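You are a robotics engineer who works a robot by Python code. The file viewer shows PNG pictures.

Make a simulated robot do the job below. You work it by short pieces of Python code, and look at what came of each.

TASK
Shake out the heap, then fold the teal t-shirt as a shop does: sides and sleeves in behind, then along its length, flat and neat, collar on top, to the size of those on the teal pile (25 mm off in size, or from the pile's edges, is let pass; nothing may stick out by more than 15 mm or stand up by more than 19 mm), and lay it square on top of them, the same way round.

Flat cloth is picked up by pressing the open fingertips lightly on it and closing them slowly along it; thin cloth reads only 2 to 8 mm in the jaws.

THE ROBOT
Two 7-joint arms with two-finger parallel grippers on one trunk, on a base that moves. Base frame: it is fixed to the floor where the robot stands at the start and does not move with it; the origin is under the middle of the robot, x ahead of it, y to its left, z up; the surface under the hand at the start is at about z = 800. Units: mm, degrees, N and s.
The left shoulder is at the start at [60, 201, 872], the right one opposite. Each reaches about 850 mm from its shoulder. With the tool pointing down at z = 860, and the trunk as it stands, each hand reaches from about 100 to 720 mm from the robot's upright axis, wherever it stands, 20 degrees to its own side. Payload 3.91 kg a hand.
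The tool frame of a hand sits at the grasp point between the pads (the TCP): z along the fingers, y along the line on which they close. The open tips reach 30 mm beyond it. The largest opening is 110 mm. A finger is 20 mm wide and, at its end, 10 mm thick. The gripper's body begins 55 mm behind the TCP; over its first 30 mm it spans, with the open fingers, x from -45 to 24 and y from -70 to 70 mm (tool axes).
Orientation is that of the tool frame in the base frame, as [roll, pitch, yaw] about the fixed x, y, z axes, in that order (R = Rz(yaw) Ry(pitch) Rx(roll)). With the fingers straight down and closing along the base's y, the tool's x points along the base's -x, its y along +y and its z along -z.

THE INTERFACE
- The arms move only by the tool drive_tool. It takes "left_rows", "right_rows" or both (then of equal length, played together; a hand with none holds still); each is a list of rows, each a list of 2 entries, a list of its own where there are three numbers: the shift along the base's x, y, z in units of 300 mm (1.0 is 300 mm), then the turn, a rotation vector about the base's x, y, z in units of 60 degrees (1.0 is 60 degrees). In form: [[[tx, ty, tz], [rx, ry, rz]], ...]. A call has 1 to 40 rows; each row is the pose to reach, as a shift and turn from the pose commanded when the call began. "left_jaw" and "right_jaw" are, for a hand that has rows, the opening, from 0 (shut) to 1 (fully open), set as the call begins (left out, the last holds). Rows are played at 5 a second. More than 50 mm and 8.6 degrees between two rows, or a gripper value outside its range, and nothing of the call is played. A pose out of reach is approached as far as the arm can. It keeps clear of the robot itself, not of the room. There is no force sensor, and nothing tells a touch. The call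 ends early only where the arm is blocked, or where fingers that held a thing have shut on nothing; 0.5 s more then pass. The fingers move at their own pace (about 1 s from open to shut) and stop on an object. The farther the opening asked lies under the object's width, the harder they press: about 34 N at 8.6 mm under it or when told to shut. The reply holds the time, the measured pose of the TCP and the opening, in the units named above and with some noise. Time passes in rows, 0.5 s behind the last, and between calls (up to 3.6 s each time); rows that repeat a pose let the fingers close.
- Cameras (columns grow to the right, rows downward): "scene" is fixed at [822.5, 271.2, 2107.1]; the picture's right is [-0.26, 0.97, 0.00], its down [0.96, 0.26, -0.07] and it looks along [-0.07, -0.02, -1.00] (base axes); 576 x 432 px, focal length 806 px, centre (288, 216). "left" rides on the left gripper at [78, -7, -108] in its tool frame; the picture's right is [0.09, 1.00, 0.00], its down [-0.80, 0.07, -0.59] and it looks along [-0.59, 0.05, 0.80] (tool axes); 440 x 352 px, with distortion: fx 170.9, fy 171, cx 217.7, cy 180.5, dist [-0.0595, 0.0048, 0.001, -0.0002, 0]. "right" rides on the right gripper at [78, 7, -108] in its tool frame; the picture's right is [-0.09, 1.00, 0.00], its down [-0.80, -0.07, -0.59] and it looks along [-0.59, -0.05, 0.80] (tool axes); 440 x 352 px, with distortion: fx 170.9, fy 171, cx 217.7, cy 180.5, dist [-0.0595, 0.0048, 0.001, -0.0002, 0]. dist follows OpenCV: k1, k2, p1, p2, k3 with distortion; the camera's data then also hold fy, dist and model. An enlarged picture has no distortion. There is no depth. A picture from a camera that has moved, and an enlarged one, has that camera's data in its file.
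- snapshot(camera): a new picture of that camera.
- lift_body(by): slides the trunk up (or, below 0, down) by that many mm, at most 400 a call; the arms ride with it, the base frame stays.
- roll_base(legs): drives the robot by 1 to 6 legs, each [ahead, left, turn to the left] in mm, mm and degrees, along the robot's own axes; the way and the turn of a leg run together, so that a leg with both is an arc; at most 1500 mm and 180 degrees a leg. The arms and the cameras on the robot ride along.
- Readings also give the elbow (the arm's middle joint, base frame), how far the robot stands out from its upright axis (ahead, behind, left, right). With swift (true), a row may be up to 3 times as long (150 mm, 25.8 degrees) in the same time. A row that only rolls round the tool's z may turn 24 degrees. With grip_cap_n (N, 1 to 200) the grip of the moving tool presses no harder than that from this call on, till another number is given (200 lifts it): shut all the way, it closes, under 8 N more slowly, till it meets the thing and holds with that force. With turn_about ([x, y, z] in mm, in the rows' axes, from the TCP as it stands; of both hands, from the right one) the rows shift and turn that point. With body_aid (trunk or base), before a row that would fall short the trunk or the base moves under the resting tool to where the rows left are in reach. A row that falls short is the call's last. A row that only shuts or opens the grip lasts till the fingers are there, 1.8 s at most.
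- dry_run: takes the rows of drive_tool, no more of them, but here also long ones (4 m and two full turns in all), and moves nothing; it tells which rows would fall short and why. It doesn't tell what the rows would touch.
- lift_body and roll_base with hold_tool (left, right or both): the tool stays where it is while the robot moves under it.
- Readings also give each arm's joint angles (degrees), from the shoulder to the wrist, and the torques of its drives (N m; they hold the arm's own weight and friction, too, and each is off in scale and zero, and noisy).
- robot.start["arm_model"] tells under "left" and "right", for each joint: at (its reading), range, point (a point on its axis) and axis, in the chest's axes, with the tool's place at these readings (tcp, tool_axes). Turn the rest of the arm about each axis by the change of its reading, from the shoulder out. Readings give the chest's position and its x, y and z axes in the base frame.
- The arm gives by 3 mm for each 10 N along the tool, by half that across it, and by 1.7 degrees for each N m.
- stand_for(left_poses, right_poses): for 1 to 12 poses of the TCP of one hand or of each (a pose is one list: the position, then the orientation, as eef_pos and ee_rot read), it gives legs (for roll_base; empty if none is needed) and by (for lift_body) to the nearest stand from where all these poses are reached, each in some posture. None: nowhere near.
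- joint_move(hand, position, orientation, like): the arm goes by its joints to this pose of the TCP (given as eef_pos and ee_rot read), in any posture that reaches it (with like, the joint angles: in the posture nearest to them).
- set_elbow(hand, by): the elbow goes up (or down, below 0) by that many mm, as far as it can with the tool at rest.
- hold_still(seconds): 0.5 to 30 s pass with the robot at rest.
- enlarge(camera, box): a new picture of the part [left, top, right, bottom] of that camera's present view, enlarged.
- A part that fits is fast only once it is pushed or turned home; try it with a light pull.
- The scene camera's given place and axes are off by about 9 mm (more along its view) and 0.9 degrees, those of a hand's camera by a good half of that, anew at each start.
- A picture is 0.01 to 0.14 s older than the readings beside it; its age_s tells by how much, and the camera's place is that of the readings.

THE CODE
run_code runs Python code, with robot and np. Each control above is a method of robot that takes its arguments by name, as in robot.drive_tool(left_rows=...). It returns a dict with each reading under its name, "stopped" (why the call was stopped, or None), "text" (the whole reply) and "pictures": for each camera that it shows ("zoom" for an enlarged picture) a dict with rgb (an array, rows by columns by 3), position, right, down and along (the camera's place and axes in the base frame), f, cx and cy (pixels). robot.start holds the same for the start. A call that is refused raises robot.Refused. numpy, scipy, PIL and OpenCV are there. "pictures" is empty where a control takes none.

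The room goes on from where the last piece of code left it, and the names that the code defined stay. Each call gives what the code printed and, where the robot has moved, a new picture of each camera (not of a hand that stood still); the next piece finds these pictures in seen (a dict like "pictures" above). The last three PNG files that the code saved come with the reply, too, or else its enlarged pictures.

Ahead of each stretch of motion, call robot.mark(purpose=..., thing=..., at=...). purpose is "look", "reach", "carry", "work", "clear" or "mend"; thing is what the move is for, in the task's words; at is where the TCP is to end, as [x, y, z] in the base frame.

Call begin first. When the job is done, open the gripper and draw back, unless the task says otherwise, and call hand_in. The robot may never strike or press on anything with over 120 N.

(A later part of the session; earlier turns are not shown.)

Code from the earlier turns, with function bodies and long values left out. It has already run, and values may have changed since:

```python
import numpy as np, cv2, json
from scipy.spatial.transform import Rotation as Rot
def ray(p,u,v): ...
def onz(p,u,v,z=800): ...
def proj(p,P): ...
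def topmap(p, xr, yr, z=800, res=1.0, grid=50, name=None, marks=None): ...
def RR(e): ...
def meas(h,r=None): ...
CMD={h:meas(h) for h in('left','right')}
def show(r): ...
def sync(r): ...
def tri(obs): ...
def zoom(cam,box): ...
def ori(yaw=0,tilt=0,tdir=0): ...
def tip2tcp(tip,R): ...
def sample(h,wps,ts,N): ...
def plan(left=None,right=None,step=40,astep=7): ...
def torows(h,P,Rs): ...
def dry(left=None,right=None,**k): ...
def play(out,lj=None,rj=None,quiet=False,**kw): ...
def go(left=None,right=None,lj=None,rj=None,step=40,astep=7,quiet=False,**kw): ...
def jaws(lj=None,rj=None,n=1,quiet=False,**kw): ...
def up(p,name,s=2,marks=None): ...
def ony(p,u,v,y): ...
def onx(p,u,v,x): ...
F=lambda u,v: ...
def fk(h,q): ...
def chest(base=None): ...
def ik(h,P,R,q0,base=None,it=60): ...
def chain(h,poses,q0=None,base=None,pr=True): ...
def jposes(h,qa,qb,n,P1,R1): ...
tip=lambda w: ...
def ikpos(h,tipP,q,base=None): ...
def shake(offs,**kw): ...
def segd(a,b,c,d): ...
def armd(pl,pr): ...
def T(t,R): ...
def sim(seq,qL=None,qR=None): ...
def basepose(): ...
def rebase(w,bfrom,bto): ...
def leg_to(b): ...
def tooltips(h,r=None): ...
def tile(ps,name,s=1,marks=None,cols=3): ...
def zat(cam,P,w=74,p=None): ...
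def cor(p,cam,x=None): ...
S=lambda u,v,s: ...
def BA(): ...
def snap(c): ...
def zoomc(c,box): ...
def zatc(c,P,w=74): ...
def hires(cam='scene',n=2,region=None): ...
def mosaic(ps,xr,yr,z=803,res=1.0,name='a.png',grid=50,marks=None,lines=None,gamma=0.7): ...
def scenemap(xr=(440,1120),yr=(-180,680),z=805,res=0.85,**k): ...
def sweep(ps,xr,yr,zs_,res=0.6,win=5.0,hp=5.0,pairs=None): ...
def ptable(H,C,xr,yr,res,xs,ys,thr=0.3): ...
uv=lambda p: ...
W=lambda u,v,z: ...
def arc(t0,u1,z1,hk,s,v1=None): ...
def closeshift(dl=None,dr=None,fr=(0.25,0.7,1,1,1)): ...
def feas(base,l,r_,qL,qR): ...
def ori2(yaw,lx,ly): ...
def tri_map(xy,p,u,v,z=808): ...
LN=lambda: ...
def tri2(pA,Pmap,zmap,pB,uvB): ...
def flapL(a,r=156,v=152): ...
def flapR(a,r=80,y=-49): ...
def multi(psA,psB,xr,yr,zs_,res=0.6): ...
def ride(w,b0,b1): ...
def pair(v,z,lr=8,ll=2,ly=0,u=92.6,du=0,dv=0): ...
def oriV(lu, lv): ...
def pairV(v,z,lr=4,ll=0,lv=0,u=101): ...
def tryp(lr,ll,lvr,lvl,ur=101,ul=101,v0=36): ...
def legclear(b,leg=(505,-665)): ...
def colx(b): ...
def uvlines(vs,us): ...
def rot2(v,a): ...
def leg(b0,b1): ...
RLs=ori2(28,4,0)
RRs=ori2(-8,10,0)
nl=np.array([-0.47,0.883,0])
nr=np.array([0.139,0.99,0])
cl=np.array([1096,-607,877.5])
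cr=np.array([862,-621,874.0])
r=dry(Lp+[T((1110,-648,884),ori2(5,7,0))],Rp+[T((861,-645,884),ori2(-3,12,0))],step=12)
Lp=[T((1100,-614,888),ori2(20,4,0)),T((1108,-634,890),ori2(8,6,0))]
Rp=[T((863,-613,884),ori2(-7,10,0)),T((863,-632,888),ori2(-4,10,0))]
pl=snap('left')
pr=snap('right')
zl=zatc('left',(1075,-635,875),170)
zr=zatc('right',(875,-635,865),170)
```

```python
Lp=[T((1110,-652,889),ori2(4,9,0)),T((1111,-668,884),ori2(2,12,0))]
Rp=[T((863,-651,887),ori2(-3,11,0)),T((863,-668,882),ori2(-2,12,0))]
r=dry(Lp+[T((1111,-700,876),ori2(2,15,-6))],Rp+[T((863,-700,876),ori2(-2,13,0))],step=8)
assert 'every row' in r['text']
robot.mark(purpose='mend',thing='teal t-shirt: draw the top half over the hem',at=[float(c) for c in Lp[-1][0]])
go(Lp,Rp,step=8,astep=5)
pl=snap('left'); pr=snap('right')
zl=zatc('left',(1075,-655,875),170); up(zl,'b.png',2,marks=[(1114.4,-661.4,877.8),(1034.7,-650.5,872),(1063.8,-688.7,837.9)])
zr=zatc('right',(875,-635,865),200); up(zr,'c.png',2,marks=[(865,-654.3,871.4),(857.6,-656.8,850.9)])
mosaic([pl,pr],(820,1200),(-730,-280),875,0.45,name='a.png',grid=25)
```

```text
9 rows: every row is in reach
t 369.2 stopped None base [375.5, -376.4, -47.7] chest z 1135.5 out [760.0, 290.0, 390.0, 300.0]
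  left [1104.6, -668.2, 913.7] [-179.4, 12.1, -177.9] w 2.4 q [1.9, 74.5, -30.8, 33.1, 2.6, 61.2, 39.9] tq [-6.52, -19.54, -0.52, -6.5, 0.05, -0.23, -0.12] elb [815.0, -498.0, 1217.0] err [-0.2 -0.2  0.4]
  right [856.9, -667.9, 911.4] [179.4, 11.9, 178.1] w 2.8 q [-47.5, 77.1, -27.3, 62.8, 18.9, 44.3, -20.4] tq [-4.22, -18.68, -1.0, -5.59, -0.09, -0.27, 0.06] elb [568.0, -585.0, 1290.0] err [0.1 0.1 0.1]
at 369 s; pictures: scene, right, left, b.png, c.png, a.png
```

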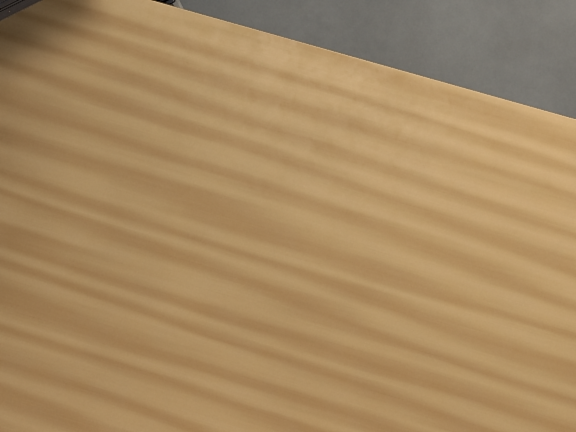

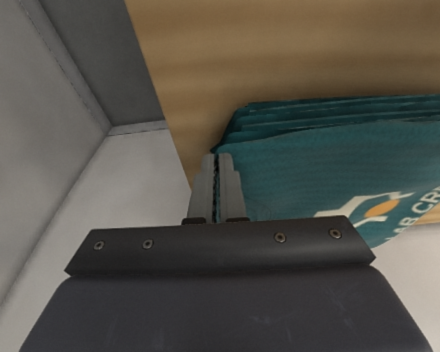

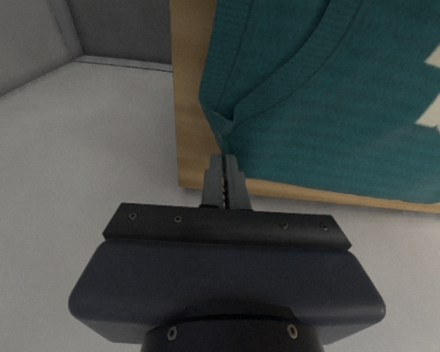

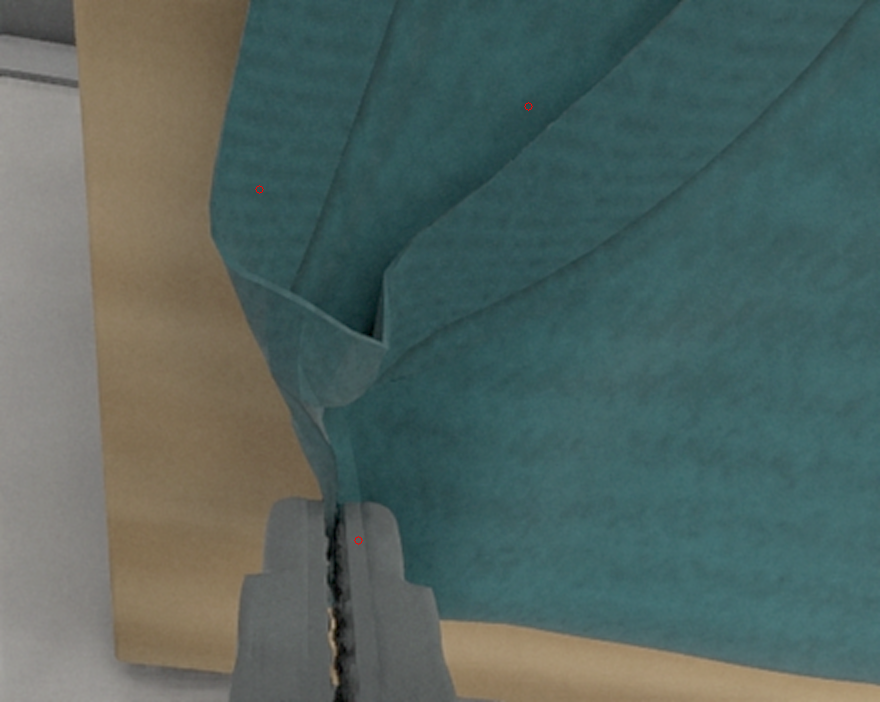

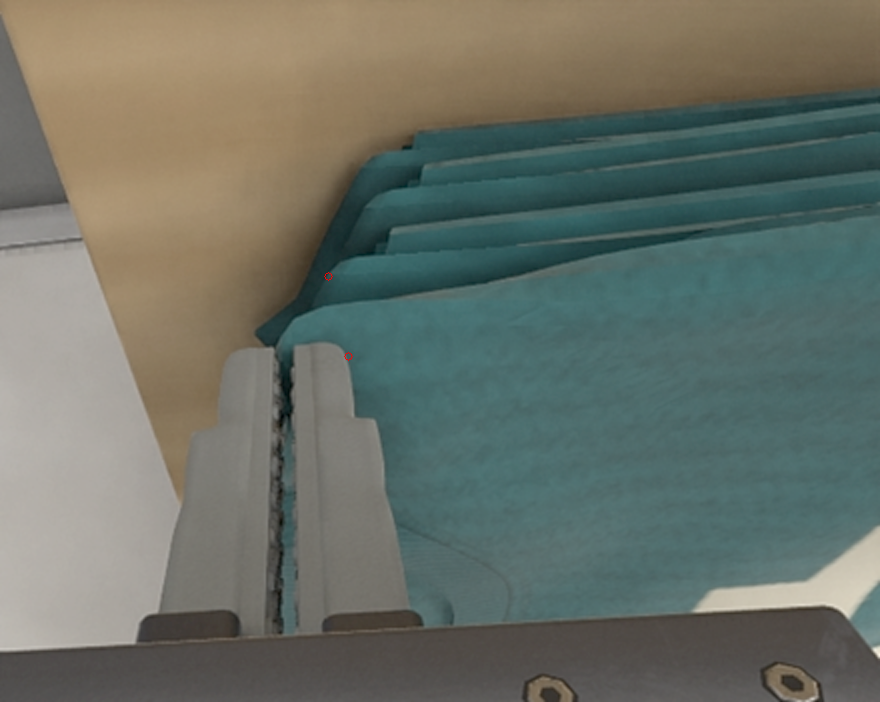

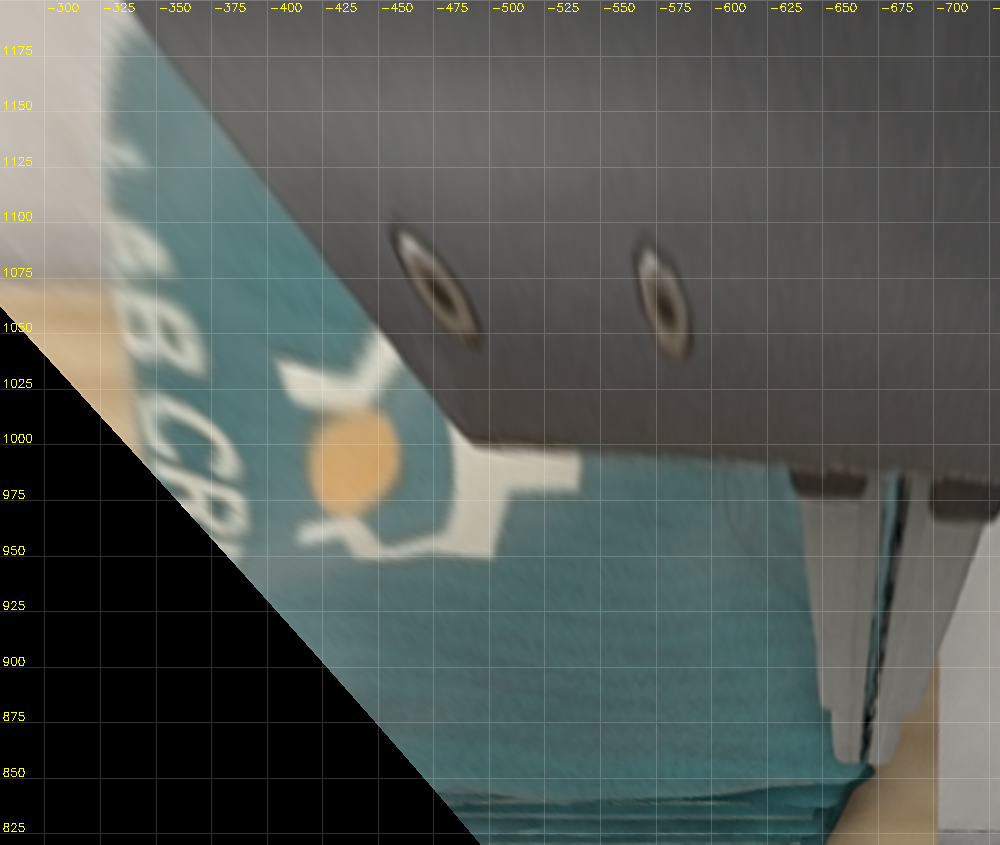

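```python
d=np.array([0,-1.,0])
tl=tip(CMD['left']); tr=tip(CMD['right'])
robot.mark(purpose='clear',thing='teal t-shirt: shoulders',at=[1065,-660,945])
out={h:(np.array([CMD[h][0]+d*7*f+np.array([0,0,-5*f]) for f in (0.3,0.7,1)]),Rot.concatenate([CMD[h][1]]*3)) for h in('left','right')}
play(out,0.16,0.16,quiet=True)
Lp=[T((1111,-697,876),ori2(2,15,-5)),T((1103,-698,900),ori2(4,14,-4)),T((1068,-660,918),ori2(10,8,0))]
Rp=[T((863,-697,874),ori2(-2,13,0)),T((860,-698,900),ori2(-2,13,0)),T((855,-660,930),ori2(0,12,0))]
go(Lp,Rp,step=[9,16,25])
pl=snap('left'); pr=snap('right')
zl=zatc('left',(1070,-675,875),170); up(zl,'b.png',2)
zr=zatc('right',(885,-665,865),200); up(zr,'c.png',2,marks=[(857.6,-656.8,850.9)])
mosaic([pr,pl],(820,1200),(-730,-280),875,0.45,name='a.png',grid=25)
zl5,zr5,pl5,pr5=zl,zr,pl,pr
```

```text
t 372.3 stopped None base [375.4, -376.4, -47.7] chest z 1135.5 out [730.0, 290.0, 360.0, 300.0]
  left [1063.5, -660.4, 947.9] [-178.5, 8.0, -169.9] w 17.4 q [-3.5, 66.0, -31.2, 46.5, 3.8, 60.9, 47.3] tq [-6.02, -19.07, -1.21, -6.0, 0.01, -0.06, -0.03] elb [795.0, -493.0, 1271.0] err [-0.3 -0.4  0.2]
  right [848.7, -659.9, 959.1] [-179.9, 11.8, -180.0] w 17.8 q [-50.8, 71.5, -28.9, 65.8, 18.3, 47.8, -21.2] tq [-4.15, -17.31, -0.63, -6.12, 0.02, -0.13, 0.06] elb [550.0, -574.0, 1322.0] err [-0.1  0.1 -0.2]
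at 372 s; pictures: scene, right, left, b.png, c.png, a.png
```

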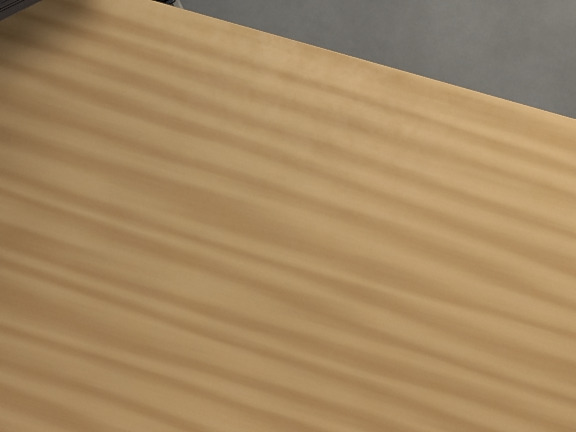

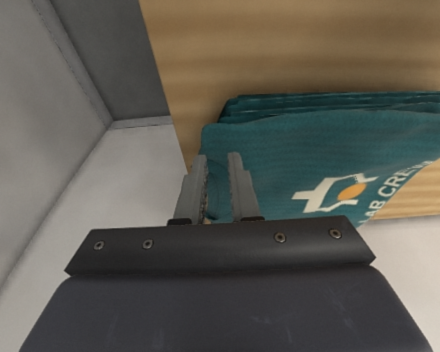

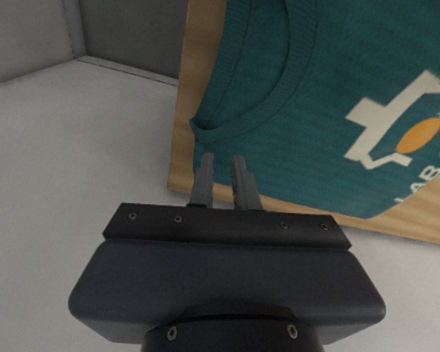

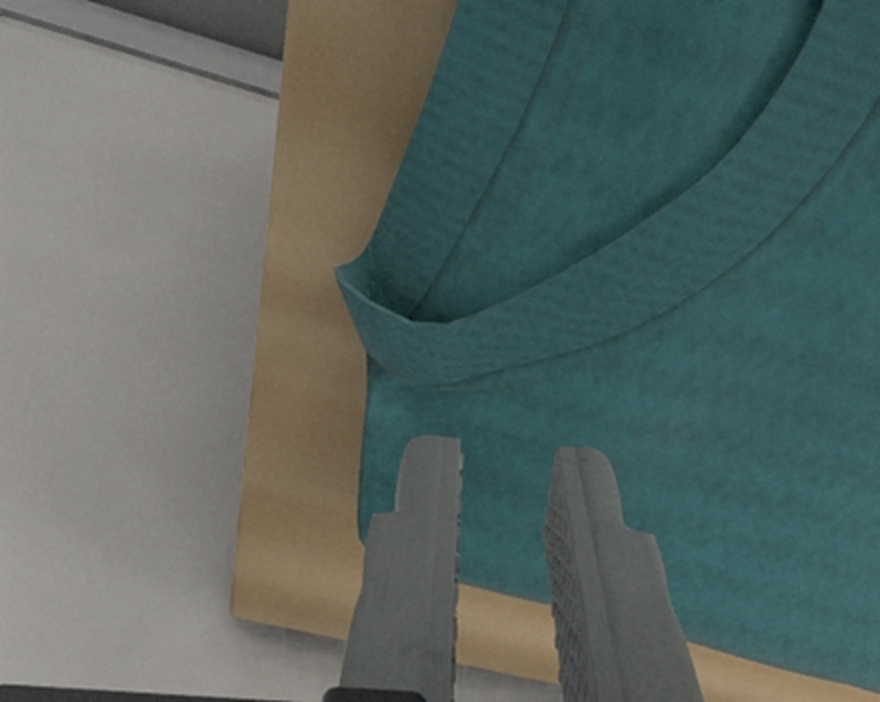

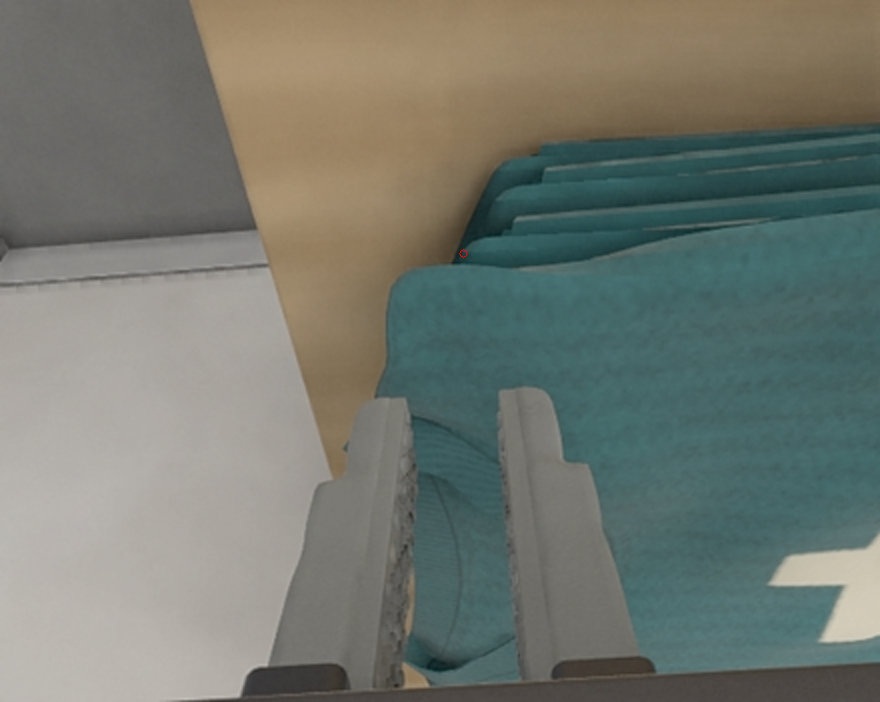

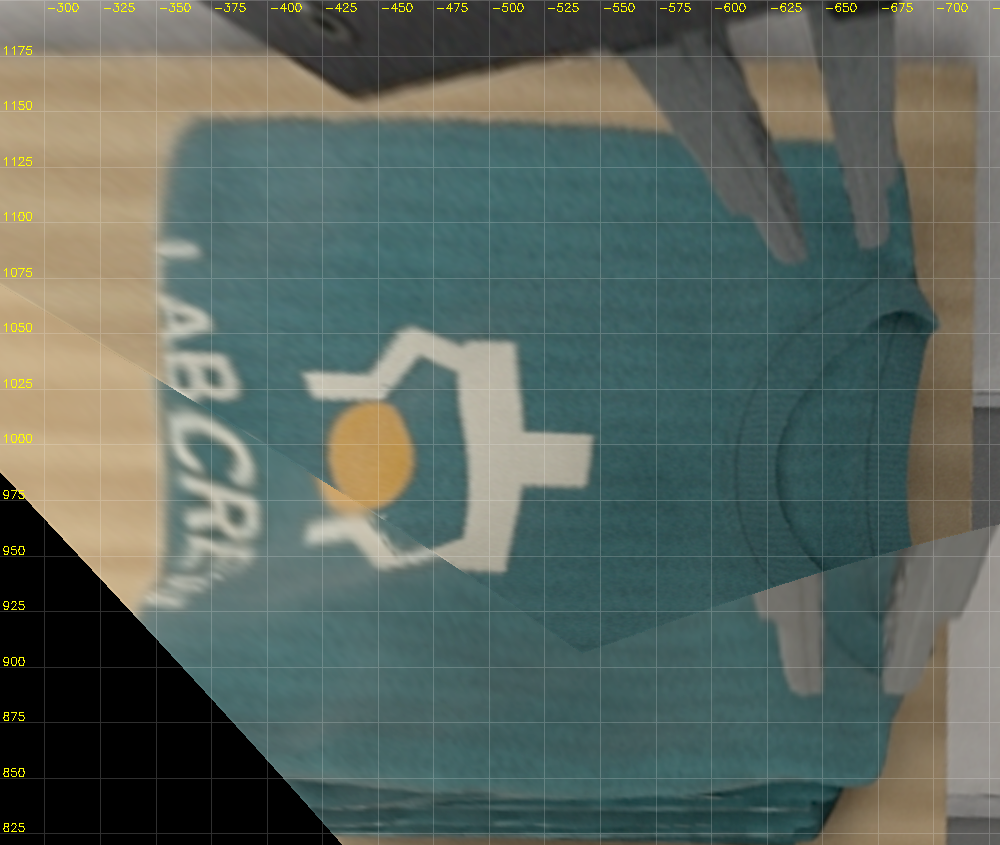

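```python
robot.mark(purpose='reach',thing='teal t-shirt: folded edge, to square it on the pile',at=[1075,-365,955])
r=robot.roll_base(legs=[leg_to((376,-216,-47.7))]); sync(r); show(r)
pl6=snap('left'); pr6=snap('right'); hl6=hires('left',2,region=(110,0,440,210)); hr6=hires('right',2,region=(110,40,440,230))
mosaic([pr6,pl6],(820,1200),(-730,-280),875,0.45,name='a.png',grid=25)
up(pl6,'b.png',2); up(pr6,'c.png',2)
```

```text
t 374.0 stopped None base [381.4, -219.4, -47.7] chest z 1135.5 out [730.0, 290.0, 360.0, 300.0]
  left [1069.8, -500.2, 947.8] [-178.6, 7.9, -169.9] w 17.4 q [-3.5, 66.1, -31.2, 46.4, 3.8, 61.1, 47.3] tq [-6.5, -18.45, -0.84, -5.98, 0.02, -0.07, -0.04] elb [801.0, -334.0, 1271.0] err [0. 0. 0.]
  right [854.5, -499.9, 959.4] [-179.9, 11.8, -180.0] w 17.8 q [-50.8, 71.4, -28.9, 65.9, 18.3, 47.7, -21.2] tq [-4.18, -17.83, -1.11, -5.91, -0.01, -0.19, 0.08] elb [555.0, -415.0, 1322.0] err [0. 0. 0.]
at 374 s; pictures: scene, right, left, a.png, b.png, c.png
```

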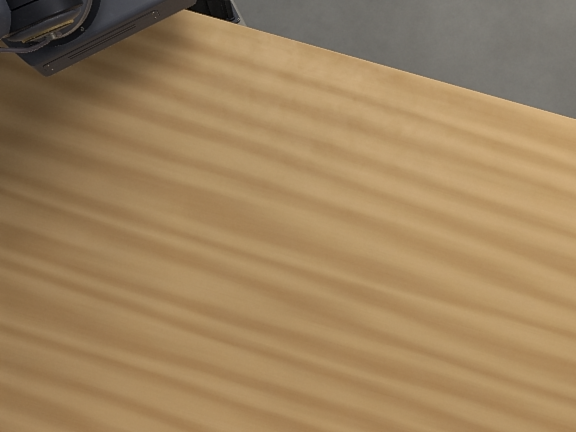

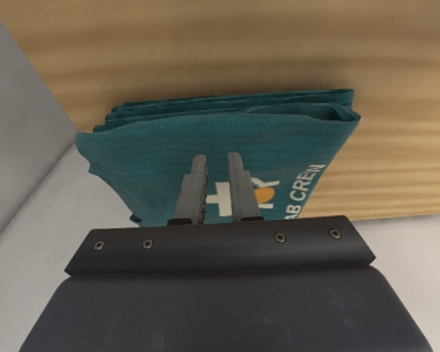

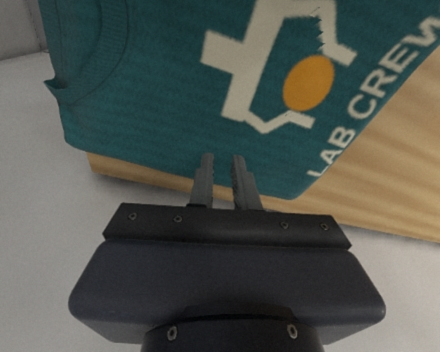

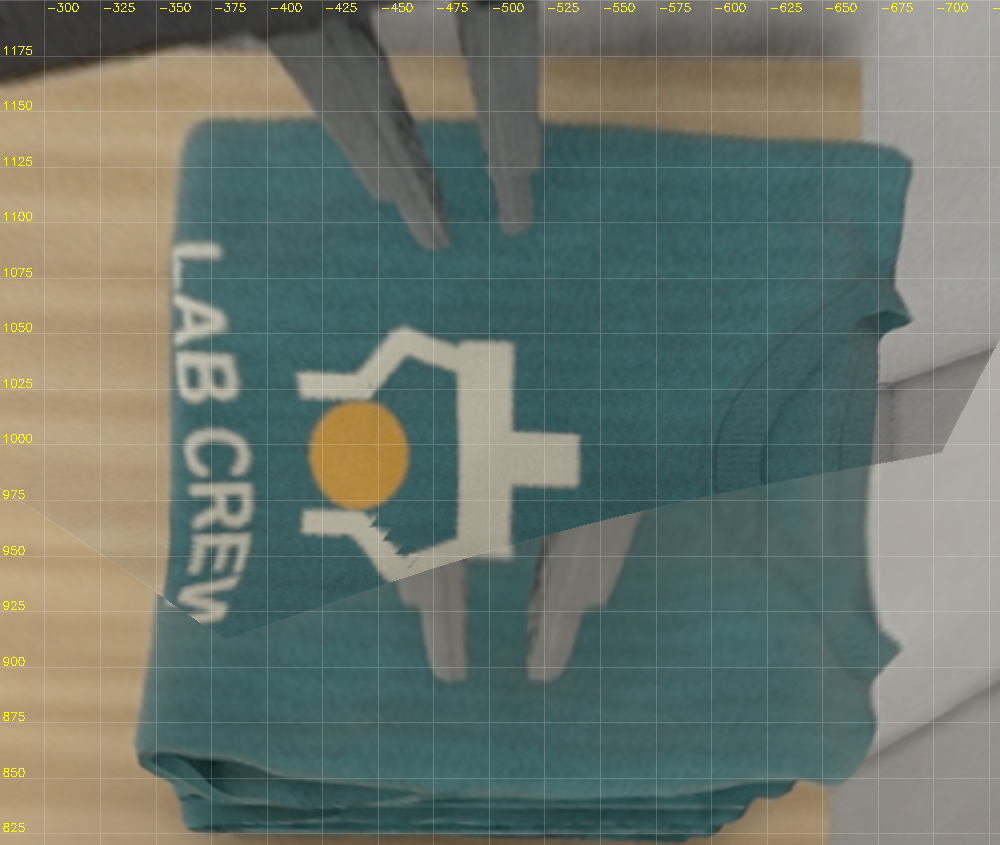

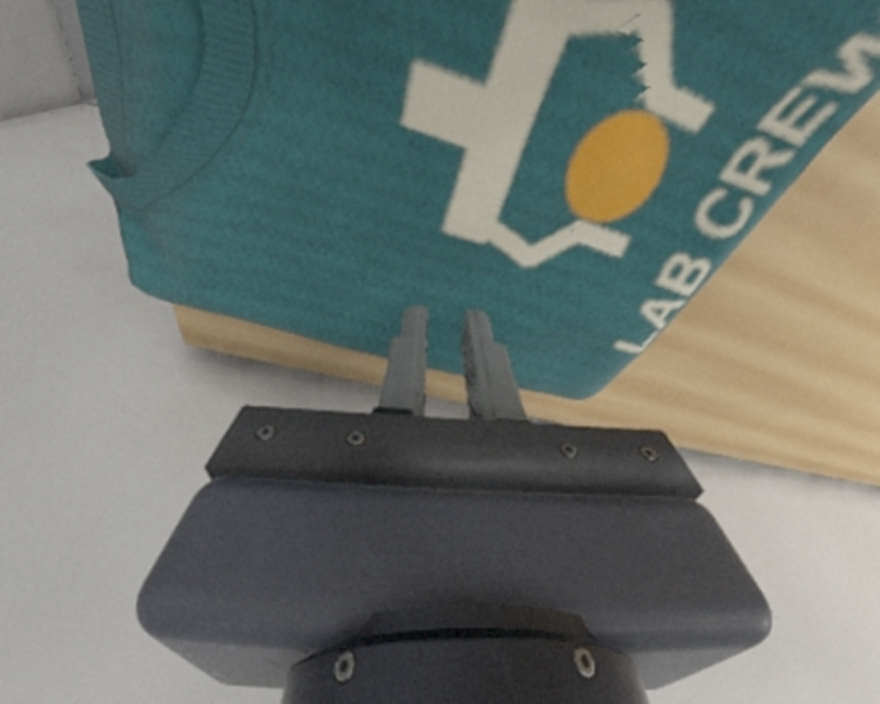

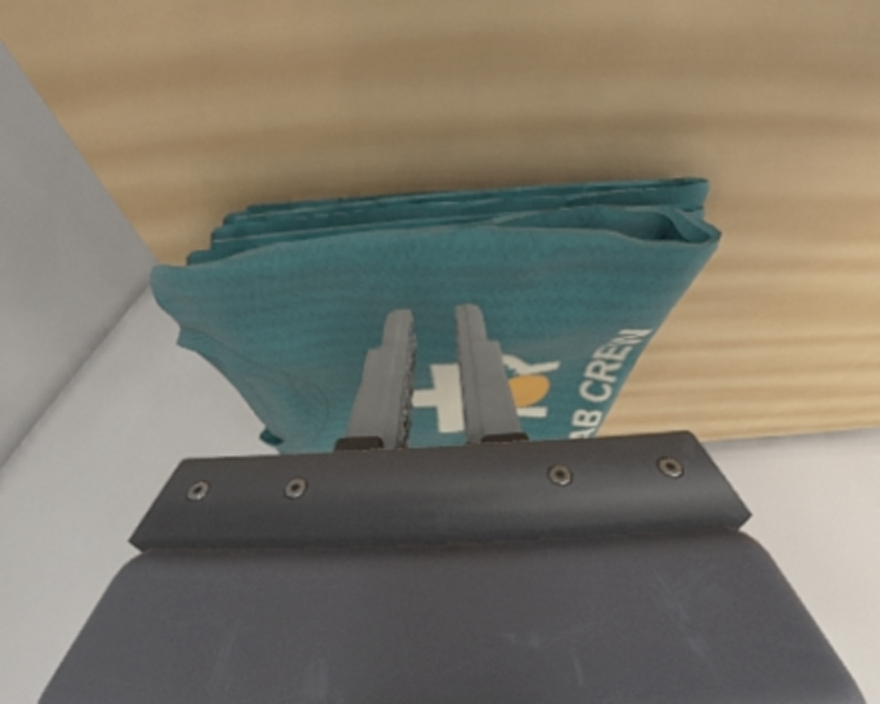

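```python
a=T((1095,-360,935),ori2(0,3,0)); b=T((885,-355,935),ori2(0,11,0))
r=dry([a,T((1095,-360,864),ori2(0,3,0)),T((1095,-325,870),ori2(0,3,0))],[b,T((885,-355,864),ori2(0,8,0)),T((885,-320,870),ori2(0,8,0))],step=30)
assert 'every row' in r['text']
go([a],[b],lj=0.4,rj=0.4,step=30)
pl7=snap('left'); pr7=snap('right'); hl7=hires('left',2,region=(0,0,330,210)); hr7=hires('right',2,region=(0,40,330,230))
xr=(835,1160);yr=(-640,-320)
HL,CL=multi(hl6,hl7,xr,yr,np.arange(856,910,1.5),res=0.6)
HR,CR=multi(hr6,hr7,xr,yr,np.arange(856,910,1.5),res=0.6)
H=np.where(CL>CR,HL,HR); C=np.maximum(CL,CR)
ptable(H,C,xr,yr,0.6,range(1140,840,-12),range(-340,-600,-14),thr=0.4)
mosaic([pr7,pl7],(820,1200),(-730,-280),880,0.45,name='a.png',grid=25)
zr=zatc('right',(865,-360,865),170); up(zr,'c.png',2); zl=zatc('left',(1100,-360,875),170); up(zl,'b.png',2); zr7,zl7=zr,zl
```

```text
9 rows: every row is in reach
t 375.5 stopped None base [381.4, -219.5, -47.8] chest z 1135.5 out [640.0, 290.0, 480.0, 290.0]
  left [1093.3, -360.3, 965.1] [-179.7, 3.0, 179.8] w 44.4 q [7.3, 52.0, -27.4, 61.2, 2.2, 58.8, 23.2] tq [-5.92, -16.89, -0.62, -5.71, 0.04, 0.06, 0.01] elb [826.0, -252.0, 1319.0] err [-0.1 -0.3  0.1]
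  right [879.1, -355.9, 964.0] [-180.0, 10.8, 179.8] w 43.8 q [-64.0, 77.5, -28.0, 59.1, 18.4, 52.6, -5.0] tq [-3.0, -18.9, -0.77, -5.74, 0.06, -0.29, 0.02] elb [559.0, -333.0, 1306.0] err [-0.2 -0.9 -0.4]
x\y   -340  -354  -368  -382  -396  -410  -424  -438  -452  -466  -480  -494  -508  -522  -536  -550  -564  -578  -592
1140     .     .   876   878     .     .     .   908   908   908   884     .     .     .   882   882   882   878   877
1128     .   908   876     .   866     .   908     .     .     .   890   888     .     .   888   888   888   886   884
1116   858     .     .     .     .     .   888     .     .     .   900   888     .     .   886   886   886   884   884
1104   856     .     .     .   886   886   884   888   888   858   907   884   884     .   880   883   882   880   880
1092     .     .   883   886   886   886   888   888   888     .   908   860     .   876   876   876   876   876   876
1080     .   872   884   888   888   886   874   877   886   874   874   874   874   874   874   874   872   874   874
1068     .     .   884   886   888   886   856   859   870   876   872   872   872   872   872   872   872   872   872
1056   889   888   883   884   884     .   865   856   871   872   872   872   874   874   860   871   871   892   894
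1044   908     .   883   883   883   871   902     .   872   871   874   876   876   874   872   882   871   871   871
1032     .     .   882   880   878   872   868     .     .   872   876   876   877   872   871   870   870   871   871
1020     .   877   882   880   876   871   866     .     .     .   876   874   874   871   870   870   870   870   870
1008     .   877   877   874   871   866   866     .     .   864   908   872   872   872   870   870   868   868   868
 996     .   877   877   871   870   866   866     .     .     .   870   870   872   872   871   870   868   866   866
 984     .   877   876   872   868   866   865   880     .     .   868   870   872   884   872   871     .     .   866
 972   889   877   876   871   871   907   884   886   907     .   868   870   874   886     .     .     .     .   868
 960   886   876   876   872     .   859   892   890   876   900     .   871   877   888     .     .     .     .   870
 948     .   876   876   874     .   864   901     .   876   900     .   878   878     .     .     .     .   871   872
 936     .   878     .   906   864     .   890   880   880     .     .   883   880     .     .     .   871   872   874
 924     .   880   883   907   856   858   862   882   886     .     .   886   878     .     .     .   872   872   874
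 912     .     .   884   888   856   865   866   866   888     .     .   888   878     .     .   872   872   874   876
 900     .     .   890   892   870   866   862   886   886   886   870     .     .     .     .   874   874   874   874
 888     .     .     .   894   892   890   856   892   884   884   877   883   883   888   877   876   874   874   876
 876     .     .     .   895   892     .     .     .   884   884   884   884   884   883   880   877   877   876   877
 864     .     .   882   895   856     .     .   859   856   856   886   886   884   883   880   878   878   878   878
 852   878     .   868   871   880     .     .   877   889   889   888   886   884   883   866   864   860   856   878
at 375 s; pictures: scene, right, left, a.png, c.png, b.png
```

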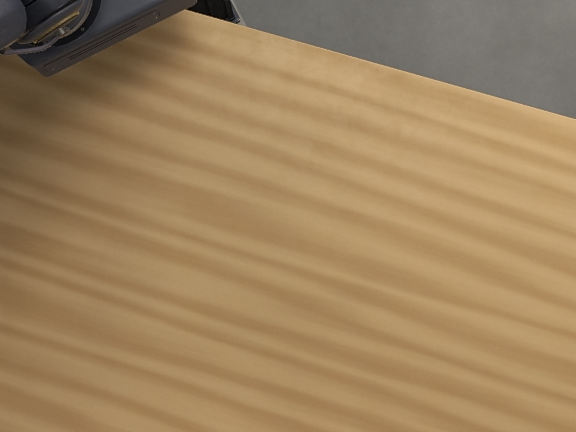

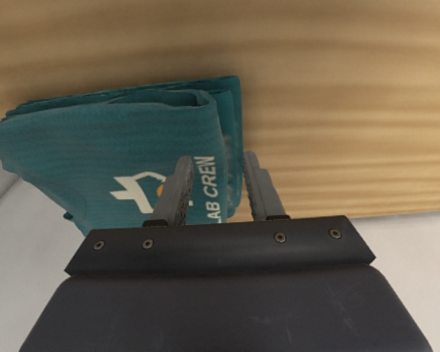

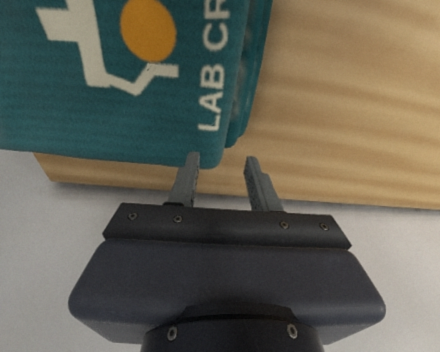

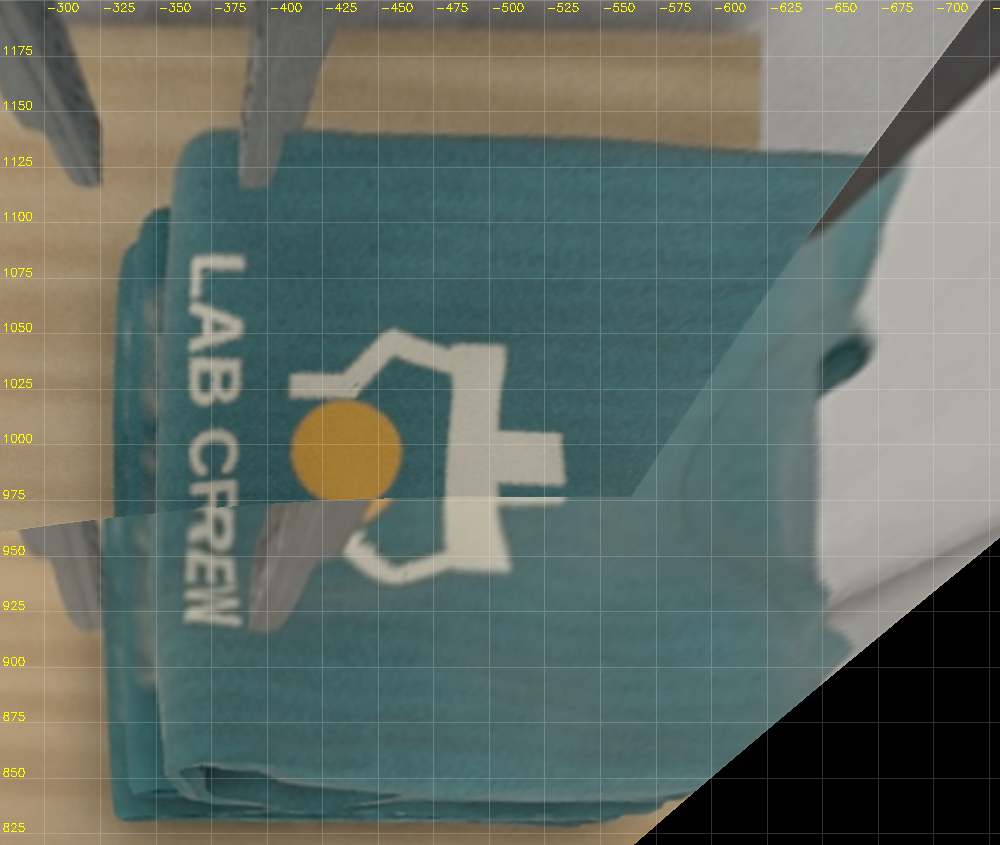

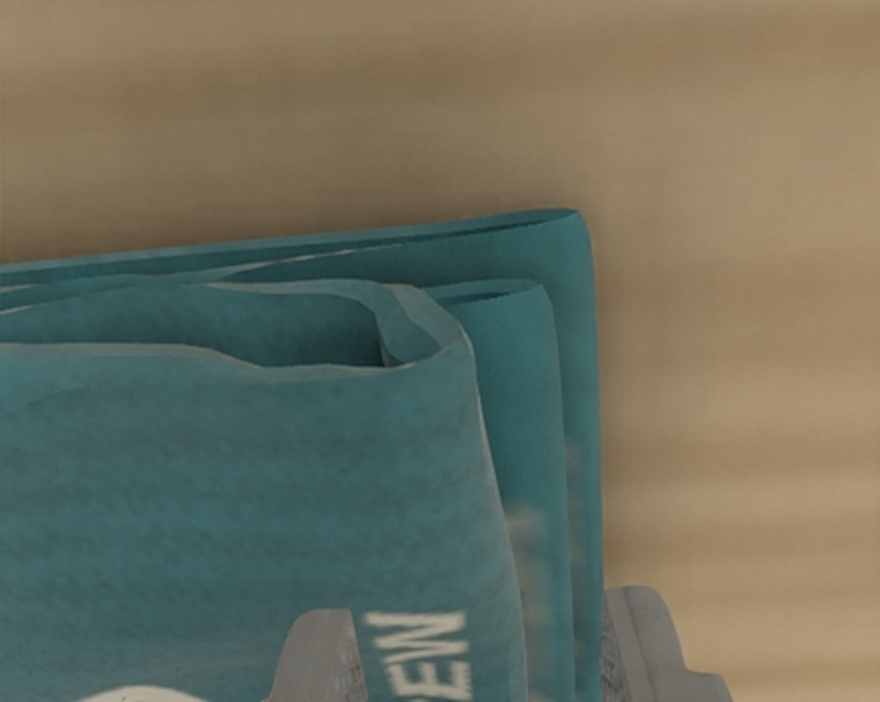

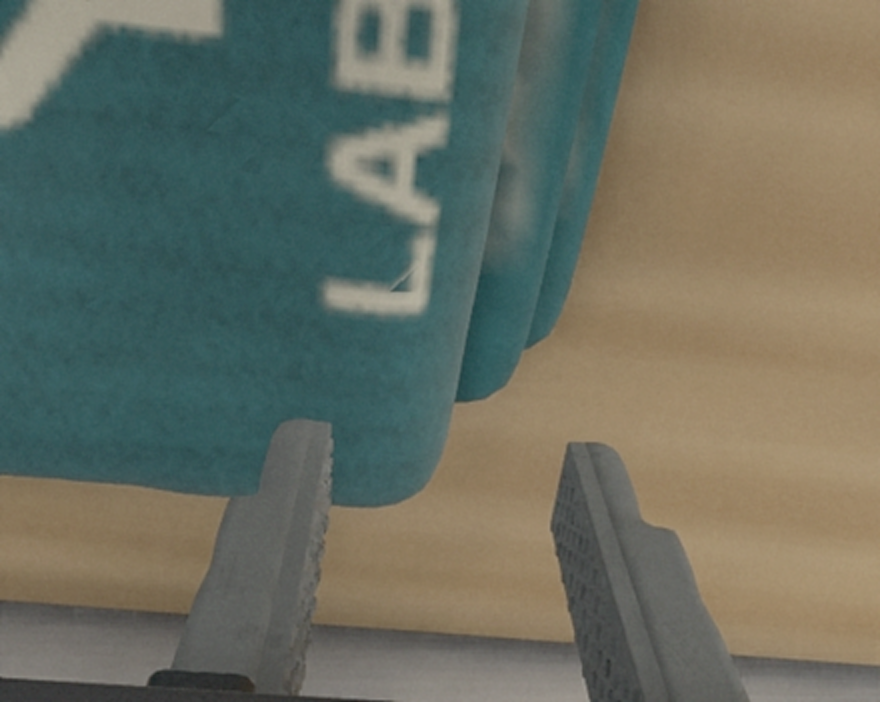

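```python
a=T((1122,-375,935),ori2(-85,4,0)); b=T((925,-400,940),ori2(0,8,0))
r=dry([a],[b],step=30,astep=8); assert 'every row' in r['text']
robot.mark(purpose='look',thing='teal t-shirt: width against the pile',at=[float(c) for c in a[0]])
go([a],[b],lj=0.8,step=30,astep=8)
pl8=snap('left'); pr8=snap('right'); print(pl8['position'],pr8['position'])
zl8=zatc('left',(1125,-380,870),170); up(zl8,'b.png',2)
zr8=zatc('right',(850,-400,870),220); up(zr8,'c.png',2)
mosaic([pl8,zl8],(1060,1190),(-500,-290),870,0.22,name='a.png',grid=10)
```

```text
11 rows: every row is in reach
t 378.1 stopped None base [381.4, -219.5, -47.8] chest z 1135.5 out [660.0, 290.0, 500.0, 300.0]
  left [1119.4, -375.4, 964.7] [176.0, 0.6, 94.9] w 88.2 q [16.0, 54.8, -9.9, 51.4, -13.6, 63.4, -53.9] tq [-5.73, -19.02, 0.66, -5.41, 0.02, -0.12, 0.01] elb [853.0, -229.0, 1293.0] err [-0.5 -0.4 -0.2]
  right [920.5, -400.7, 969.1] [179.9, 8.2, -180.0] w 43.8 q [-55.1, 85.2, -28.3, 37.9, 16.5, 66.2, -5.8] tq [-4.64, -20.79, -0.87, -6.41, -0.01, -0.26, 0.06] elb [588.0, -371.0, 1257.0] err [-0.3 -0.7 -0.6]
[1092.76960687 -292.8945466  1075.65082776] [ 827.91550482 -394.71325039 1055.95872068]
at 378 s; pictures: scene, right, left, b.png, c.png, a.png
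```

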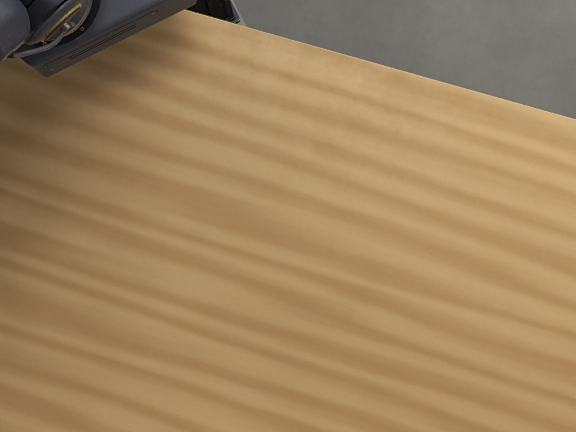

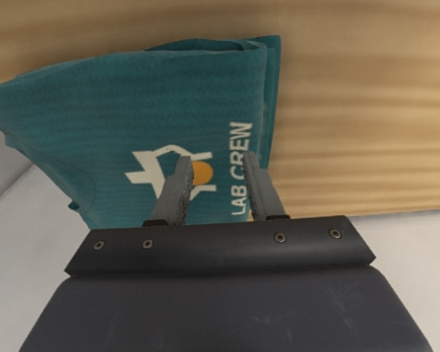

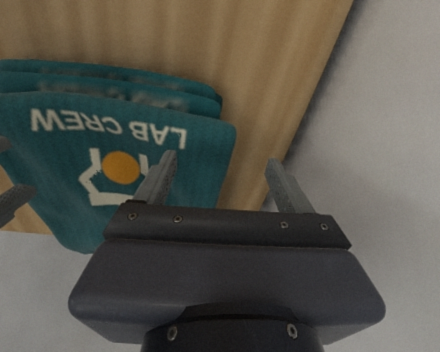

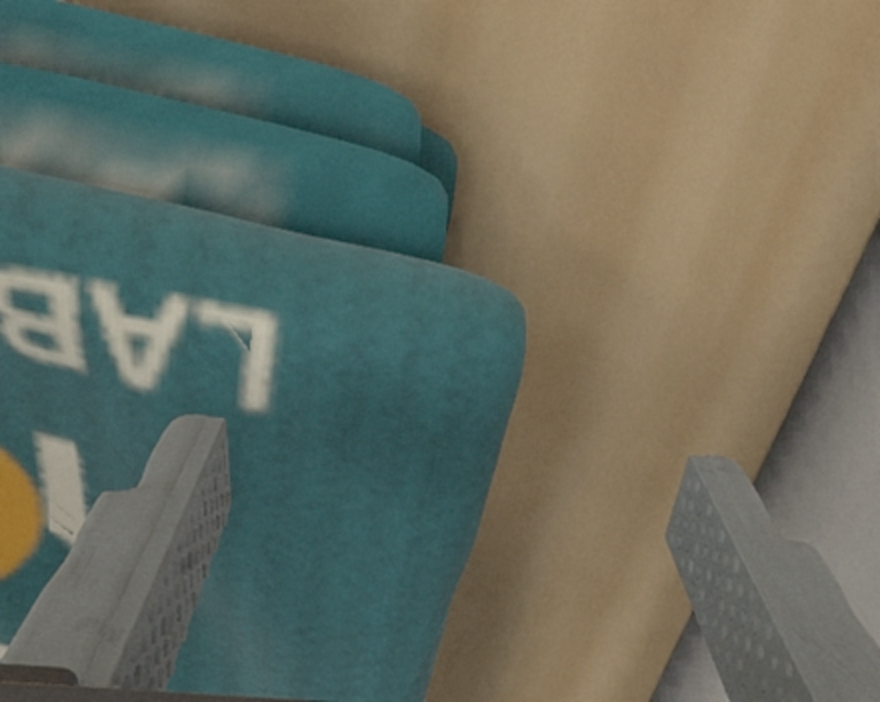

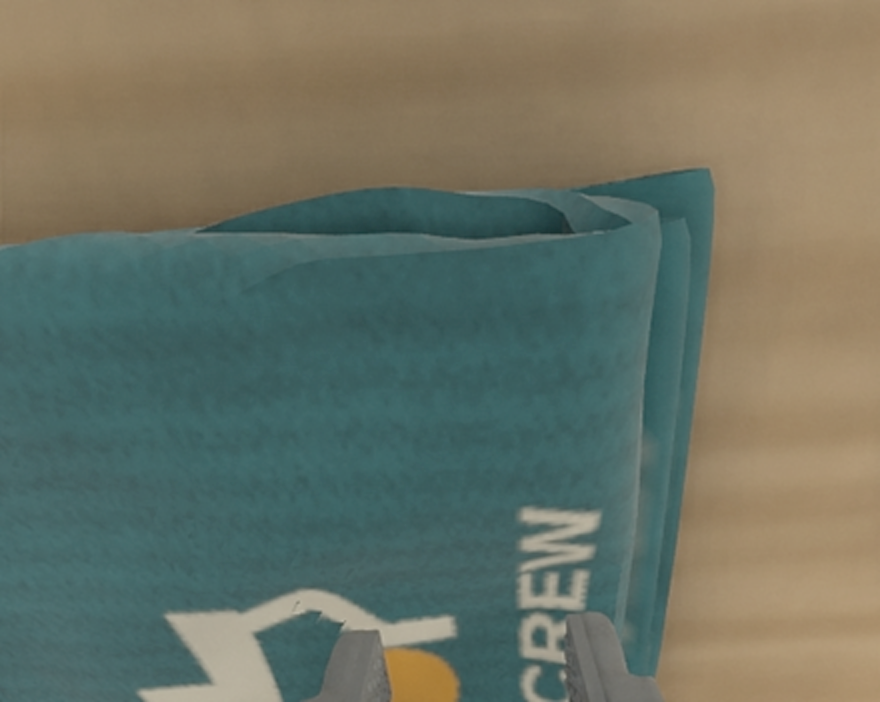

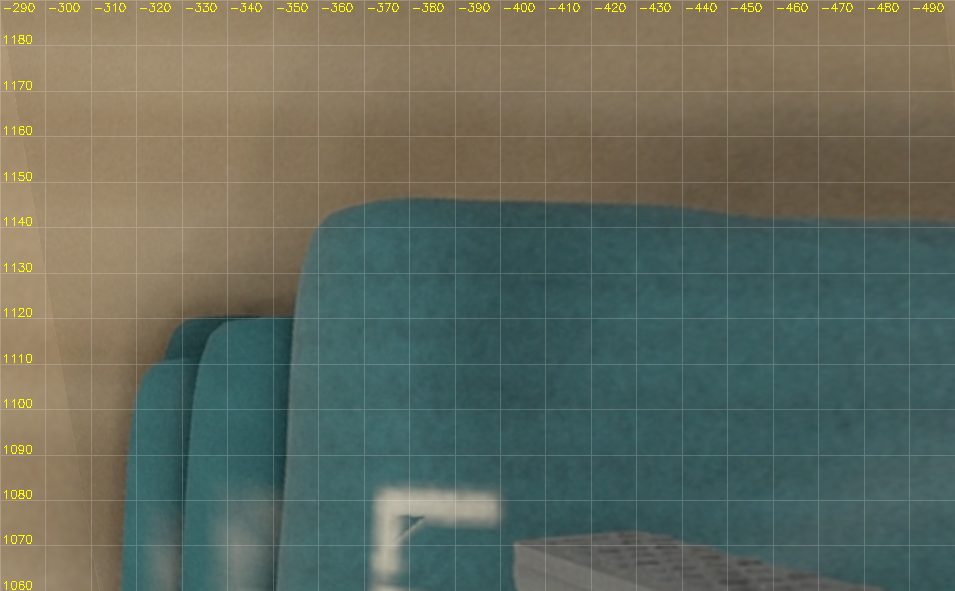

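```python
mosaic([pr8,zr8],(810,890),(-700,-300),870,0.4,name='a.png',grid=10)
for nm,px,z in(('2nd rear near corner',(706,169),828),('top rear near corner',(680,217),848),('my rear corner',(655,208),870),('my lower edge',(400,187),864),('my upper edge',(400,236),886),('my upper edge b',(100,236),880)): print(nm,onz(zr8,*S(*px,2),z).round(1))
print(tri([(zr8,*S(710,171,2)),(zr7,*S(580,212,2))]),tri([(zr8,*S(684,219,2)),(zr7,*S(541,286,2))]))
```

```text
2nd rear near corner [ 847.3 -327.5  828. ]
top rear near corner [ 854.7 -338.6  848. ]
my rear corner [ 849.7 -350.7  870. ]
my lower edge [ 841.3 -410.4  864. ]
my upper edge [ 847.9 -410.   886. ]
my upper edge b [ 842.8 -478.   880. ]
(array([ 847.5, -326.7,  828.2]), [0.4, 0.4]) (array([ 855. , -337.8,  849. ]), [0.1, 0.1])
at 378 s; pictures: a.png
```

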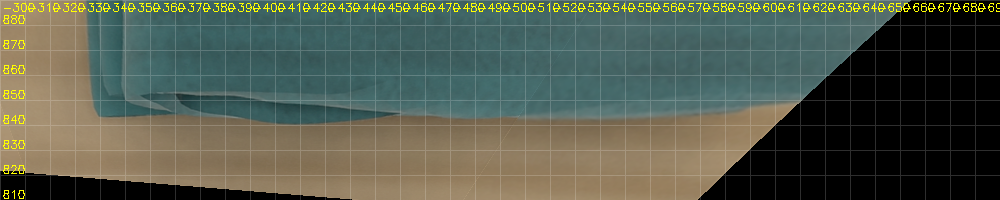

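```python
robot.mark(purpose='mend',thing='teal t-shirt: too wide, open it again by the shoulders',at=[1098,-660,945])
r=robot.roll_base(legs=[leg_to((378,-376,-47.7))]); sync(r); show(r)
a=T((1098,-640,920),ori2(0,9,0)); b=T((884,-640,920),ori2(0,10,0))
r=dry([a],[b],step=30,astep=8); assert 'every row' in r['text']
go([a],[b],lj=0.45,rj=0.45,step=30,astep=8)
pl9=snap('left'); pr9=snap('right')
zl9=zatc('left',(1085,-665,872),170); up(zl9,'b.png',2)
zr9=zatc('right',(885,-660,868),170); up(zr9,'c.png',2)
xr=(845,930);yr=(-700,-600)
H,C=sweep([zr5,zr9],xr,yr,np.arange(850,895,1.0),res=0.3,win=4)
ptable(H,C,xr,yr,0.3,range(918,848,-6),range(-606,-698,-6),thr=0.3)
xr=(1050,1140);yr=(-705,-600)
H,C=sweep([zl5,zl9],xr,yr,np.arange(850,895,1.0),res=0.3,win=4)
ptable(H,C,xr,yr,0.3,range(1132,1058,-6),range(-606,-702,-6),thr=0.3)
```

```text
t 379.8 stopped None base [378.8, -370.8, -47.4] chest z 1135.5 out [660.0, 290.0, 500.0, 300.0]
  left [1116.0, -527.9, 964.9] [176.0, 0.6, 95.2] w 88.2 q [16.0, 54.9, -9.9, 51.2, -13.6, 63.5, -53.7] tq [-5.46, -18.92, 0.56, -5.46, -0.06, -0.1, -0.03] elb [849.0, -381.0, 1292.0] err [0. 0. 0.]
  right [917.1, -553.1, 969.4] [179.9, 8.2, -179.9] w 43.8 q [-55.1, 85.3, -28.3, 37.6, 16.5, 66.3, -5.7] tq [-4.61, -20.78, -0.62, -6.33, 0.0, -0.23, 0.09] elb [585.0, -524.0, 1257.0] err [0. 0. 0.]
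11 rows: every row is in reach
t 382.5 stopped None base [378.8, -370.7, -47.3] chest z 1135.5 out [730.0, 290.0, 400.0, 300.0]
  left [1093.6, -639.6, 949.7] [179.6, 8.7, -179.7] w 49.2 q [1.4, 67.0, -26.6, 40.2, -0.9, 63.9, 37.1] tq [-6.31, -19.87, -0.37, -5.85, -0.03, -0.18, -0.06] elb [816.0, -472.0, 1257.0] err [0.3 0.4 0.1]
  right [879.2, -639.5, 949.7] [179.7, 10.0, -179.8] w 49.8 q [-49.2, 77.2, -27.0, 54.8, 15.6, 54.0, -16.7] tq [-4.95, -18.49, -0.98, -6.51, -0.1, -0.1, 0.1] elb [570.0, -568.0, 1292.0] err [0.4 0.5 0.2]
x\y   -606  -612  -618  -624  -630  -636  -642  -648  -654  -660  -666  -672  -678  -684  -690  -696
 918   868   871   871   868     .   855     .     .   872   868   888   853   866   872   872     .
 912   874   874   875   875     .   863     .     .   877   873   863   859     .   878     .     .
 906   868   873   878   881   883   870     .     .   883   879   867   866     .     .   850   850
 900   871   873   869   888   890   878   877     .   889   872   874   874     .   852   850   850
 894   872   873   873   874     .     .   872   874   872   891   883   883   858   857   850   850
 888   874   874   875   874   871   869   874   877   870   869   869   864   863   860   853   850
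 882   875   876   876   874   874   873   874   873   873   870   868   867   865   859   857   851
 876   876   878   878   876   876   875   873   872   871   869   870   869   858   858   863   857
 870   877   878   878   878   878   877   876   875   875   875   872   865   861   861   870   865
 864   876   878   879   881   881   879   879   879   875   873   870   869   850   850   875   870
 858   879   879   867   870   872   877   873   872   877   878   877   851   851   886   883   873
 852   868   868   870   872   873   873   873   873   878   882   882   850   850   892   889     .
x\y   -606  -612  -618  -624  -630  -636  -642  -648  -654  -660  -666  -672  -678  -684  -690  -696
1132   863     .     .   876   879   879   879   877   876   855   857   859   861   873   871   859
1126   869     .   866   881   883   884   884   882   881   865     .   863   894   880   875   863
1120   850   855   870   875   889   889   889   887   887   889     .   865   894   884   876   870
1114   891   886     .   878   894   894   893   883   878   878   894   866   866   873   878   876
1108   870   870   893     .   886   867   872   874   862   885     .   873   873   876   881   882
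1102   874   874   878     .     .     .   876   874   871   889   885   880   879   883   871   863
1096   870   878   881   869     .     .   880   876   878   881   891   889   859   861   863   859
1090   874   870   872   878   885     .   887   873   869   862   864   864   862   863   863   861
1084   873   871   870   871   891     .   875   874   872   868   867   866   867   864   862   861
1078   867   870   871   872   872   869   870   873   872   870   868   869   874   868   866   864
1072   870   870   872   873   873   873   874   873   870   869   870   869   862   860   859   863
1066   869   871   873   875   876   876   875   870   870   870   868   866   866   866   861   850
1060   870   872   873   874   874   873   871   871   870   867   866   867   867   869   865   850
at 382 s; pictures: scene, right, left, b.png, c.png
```

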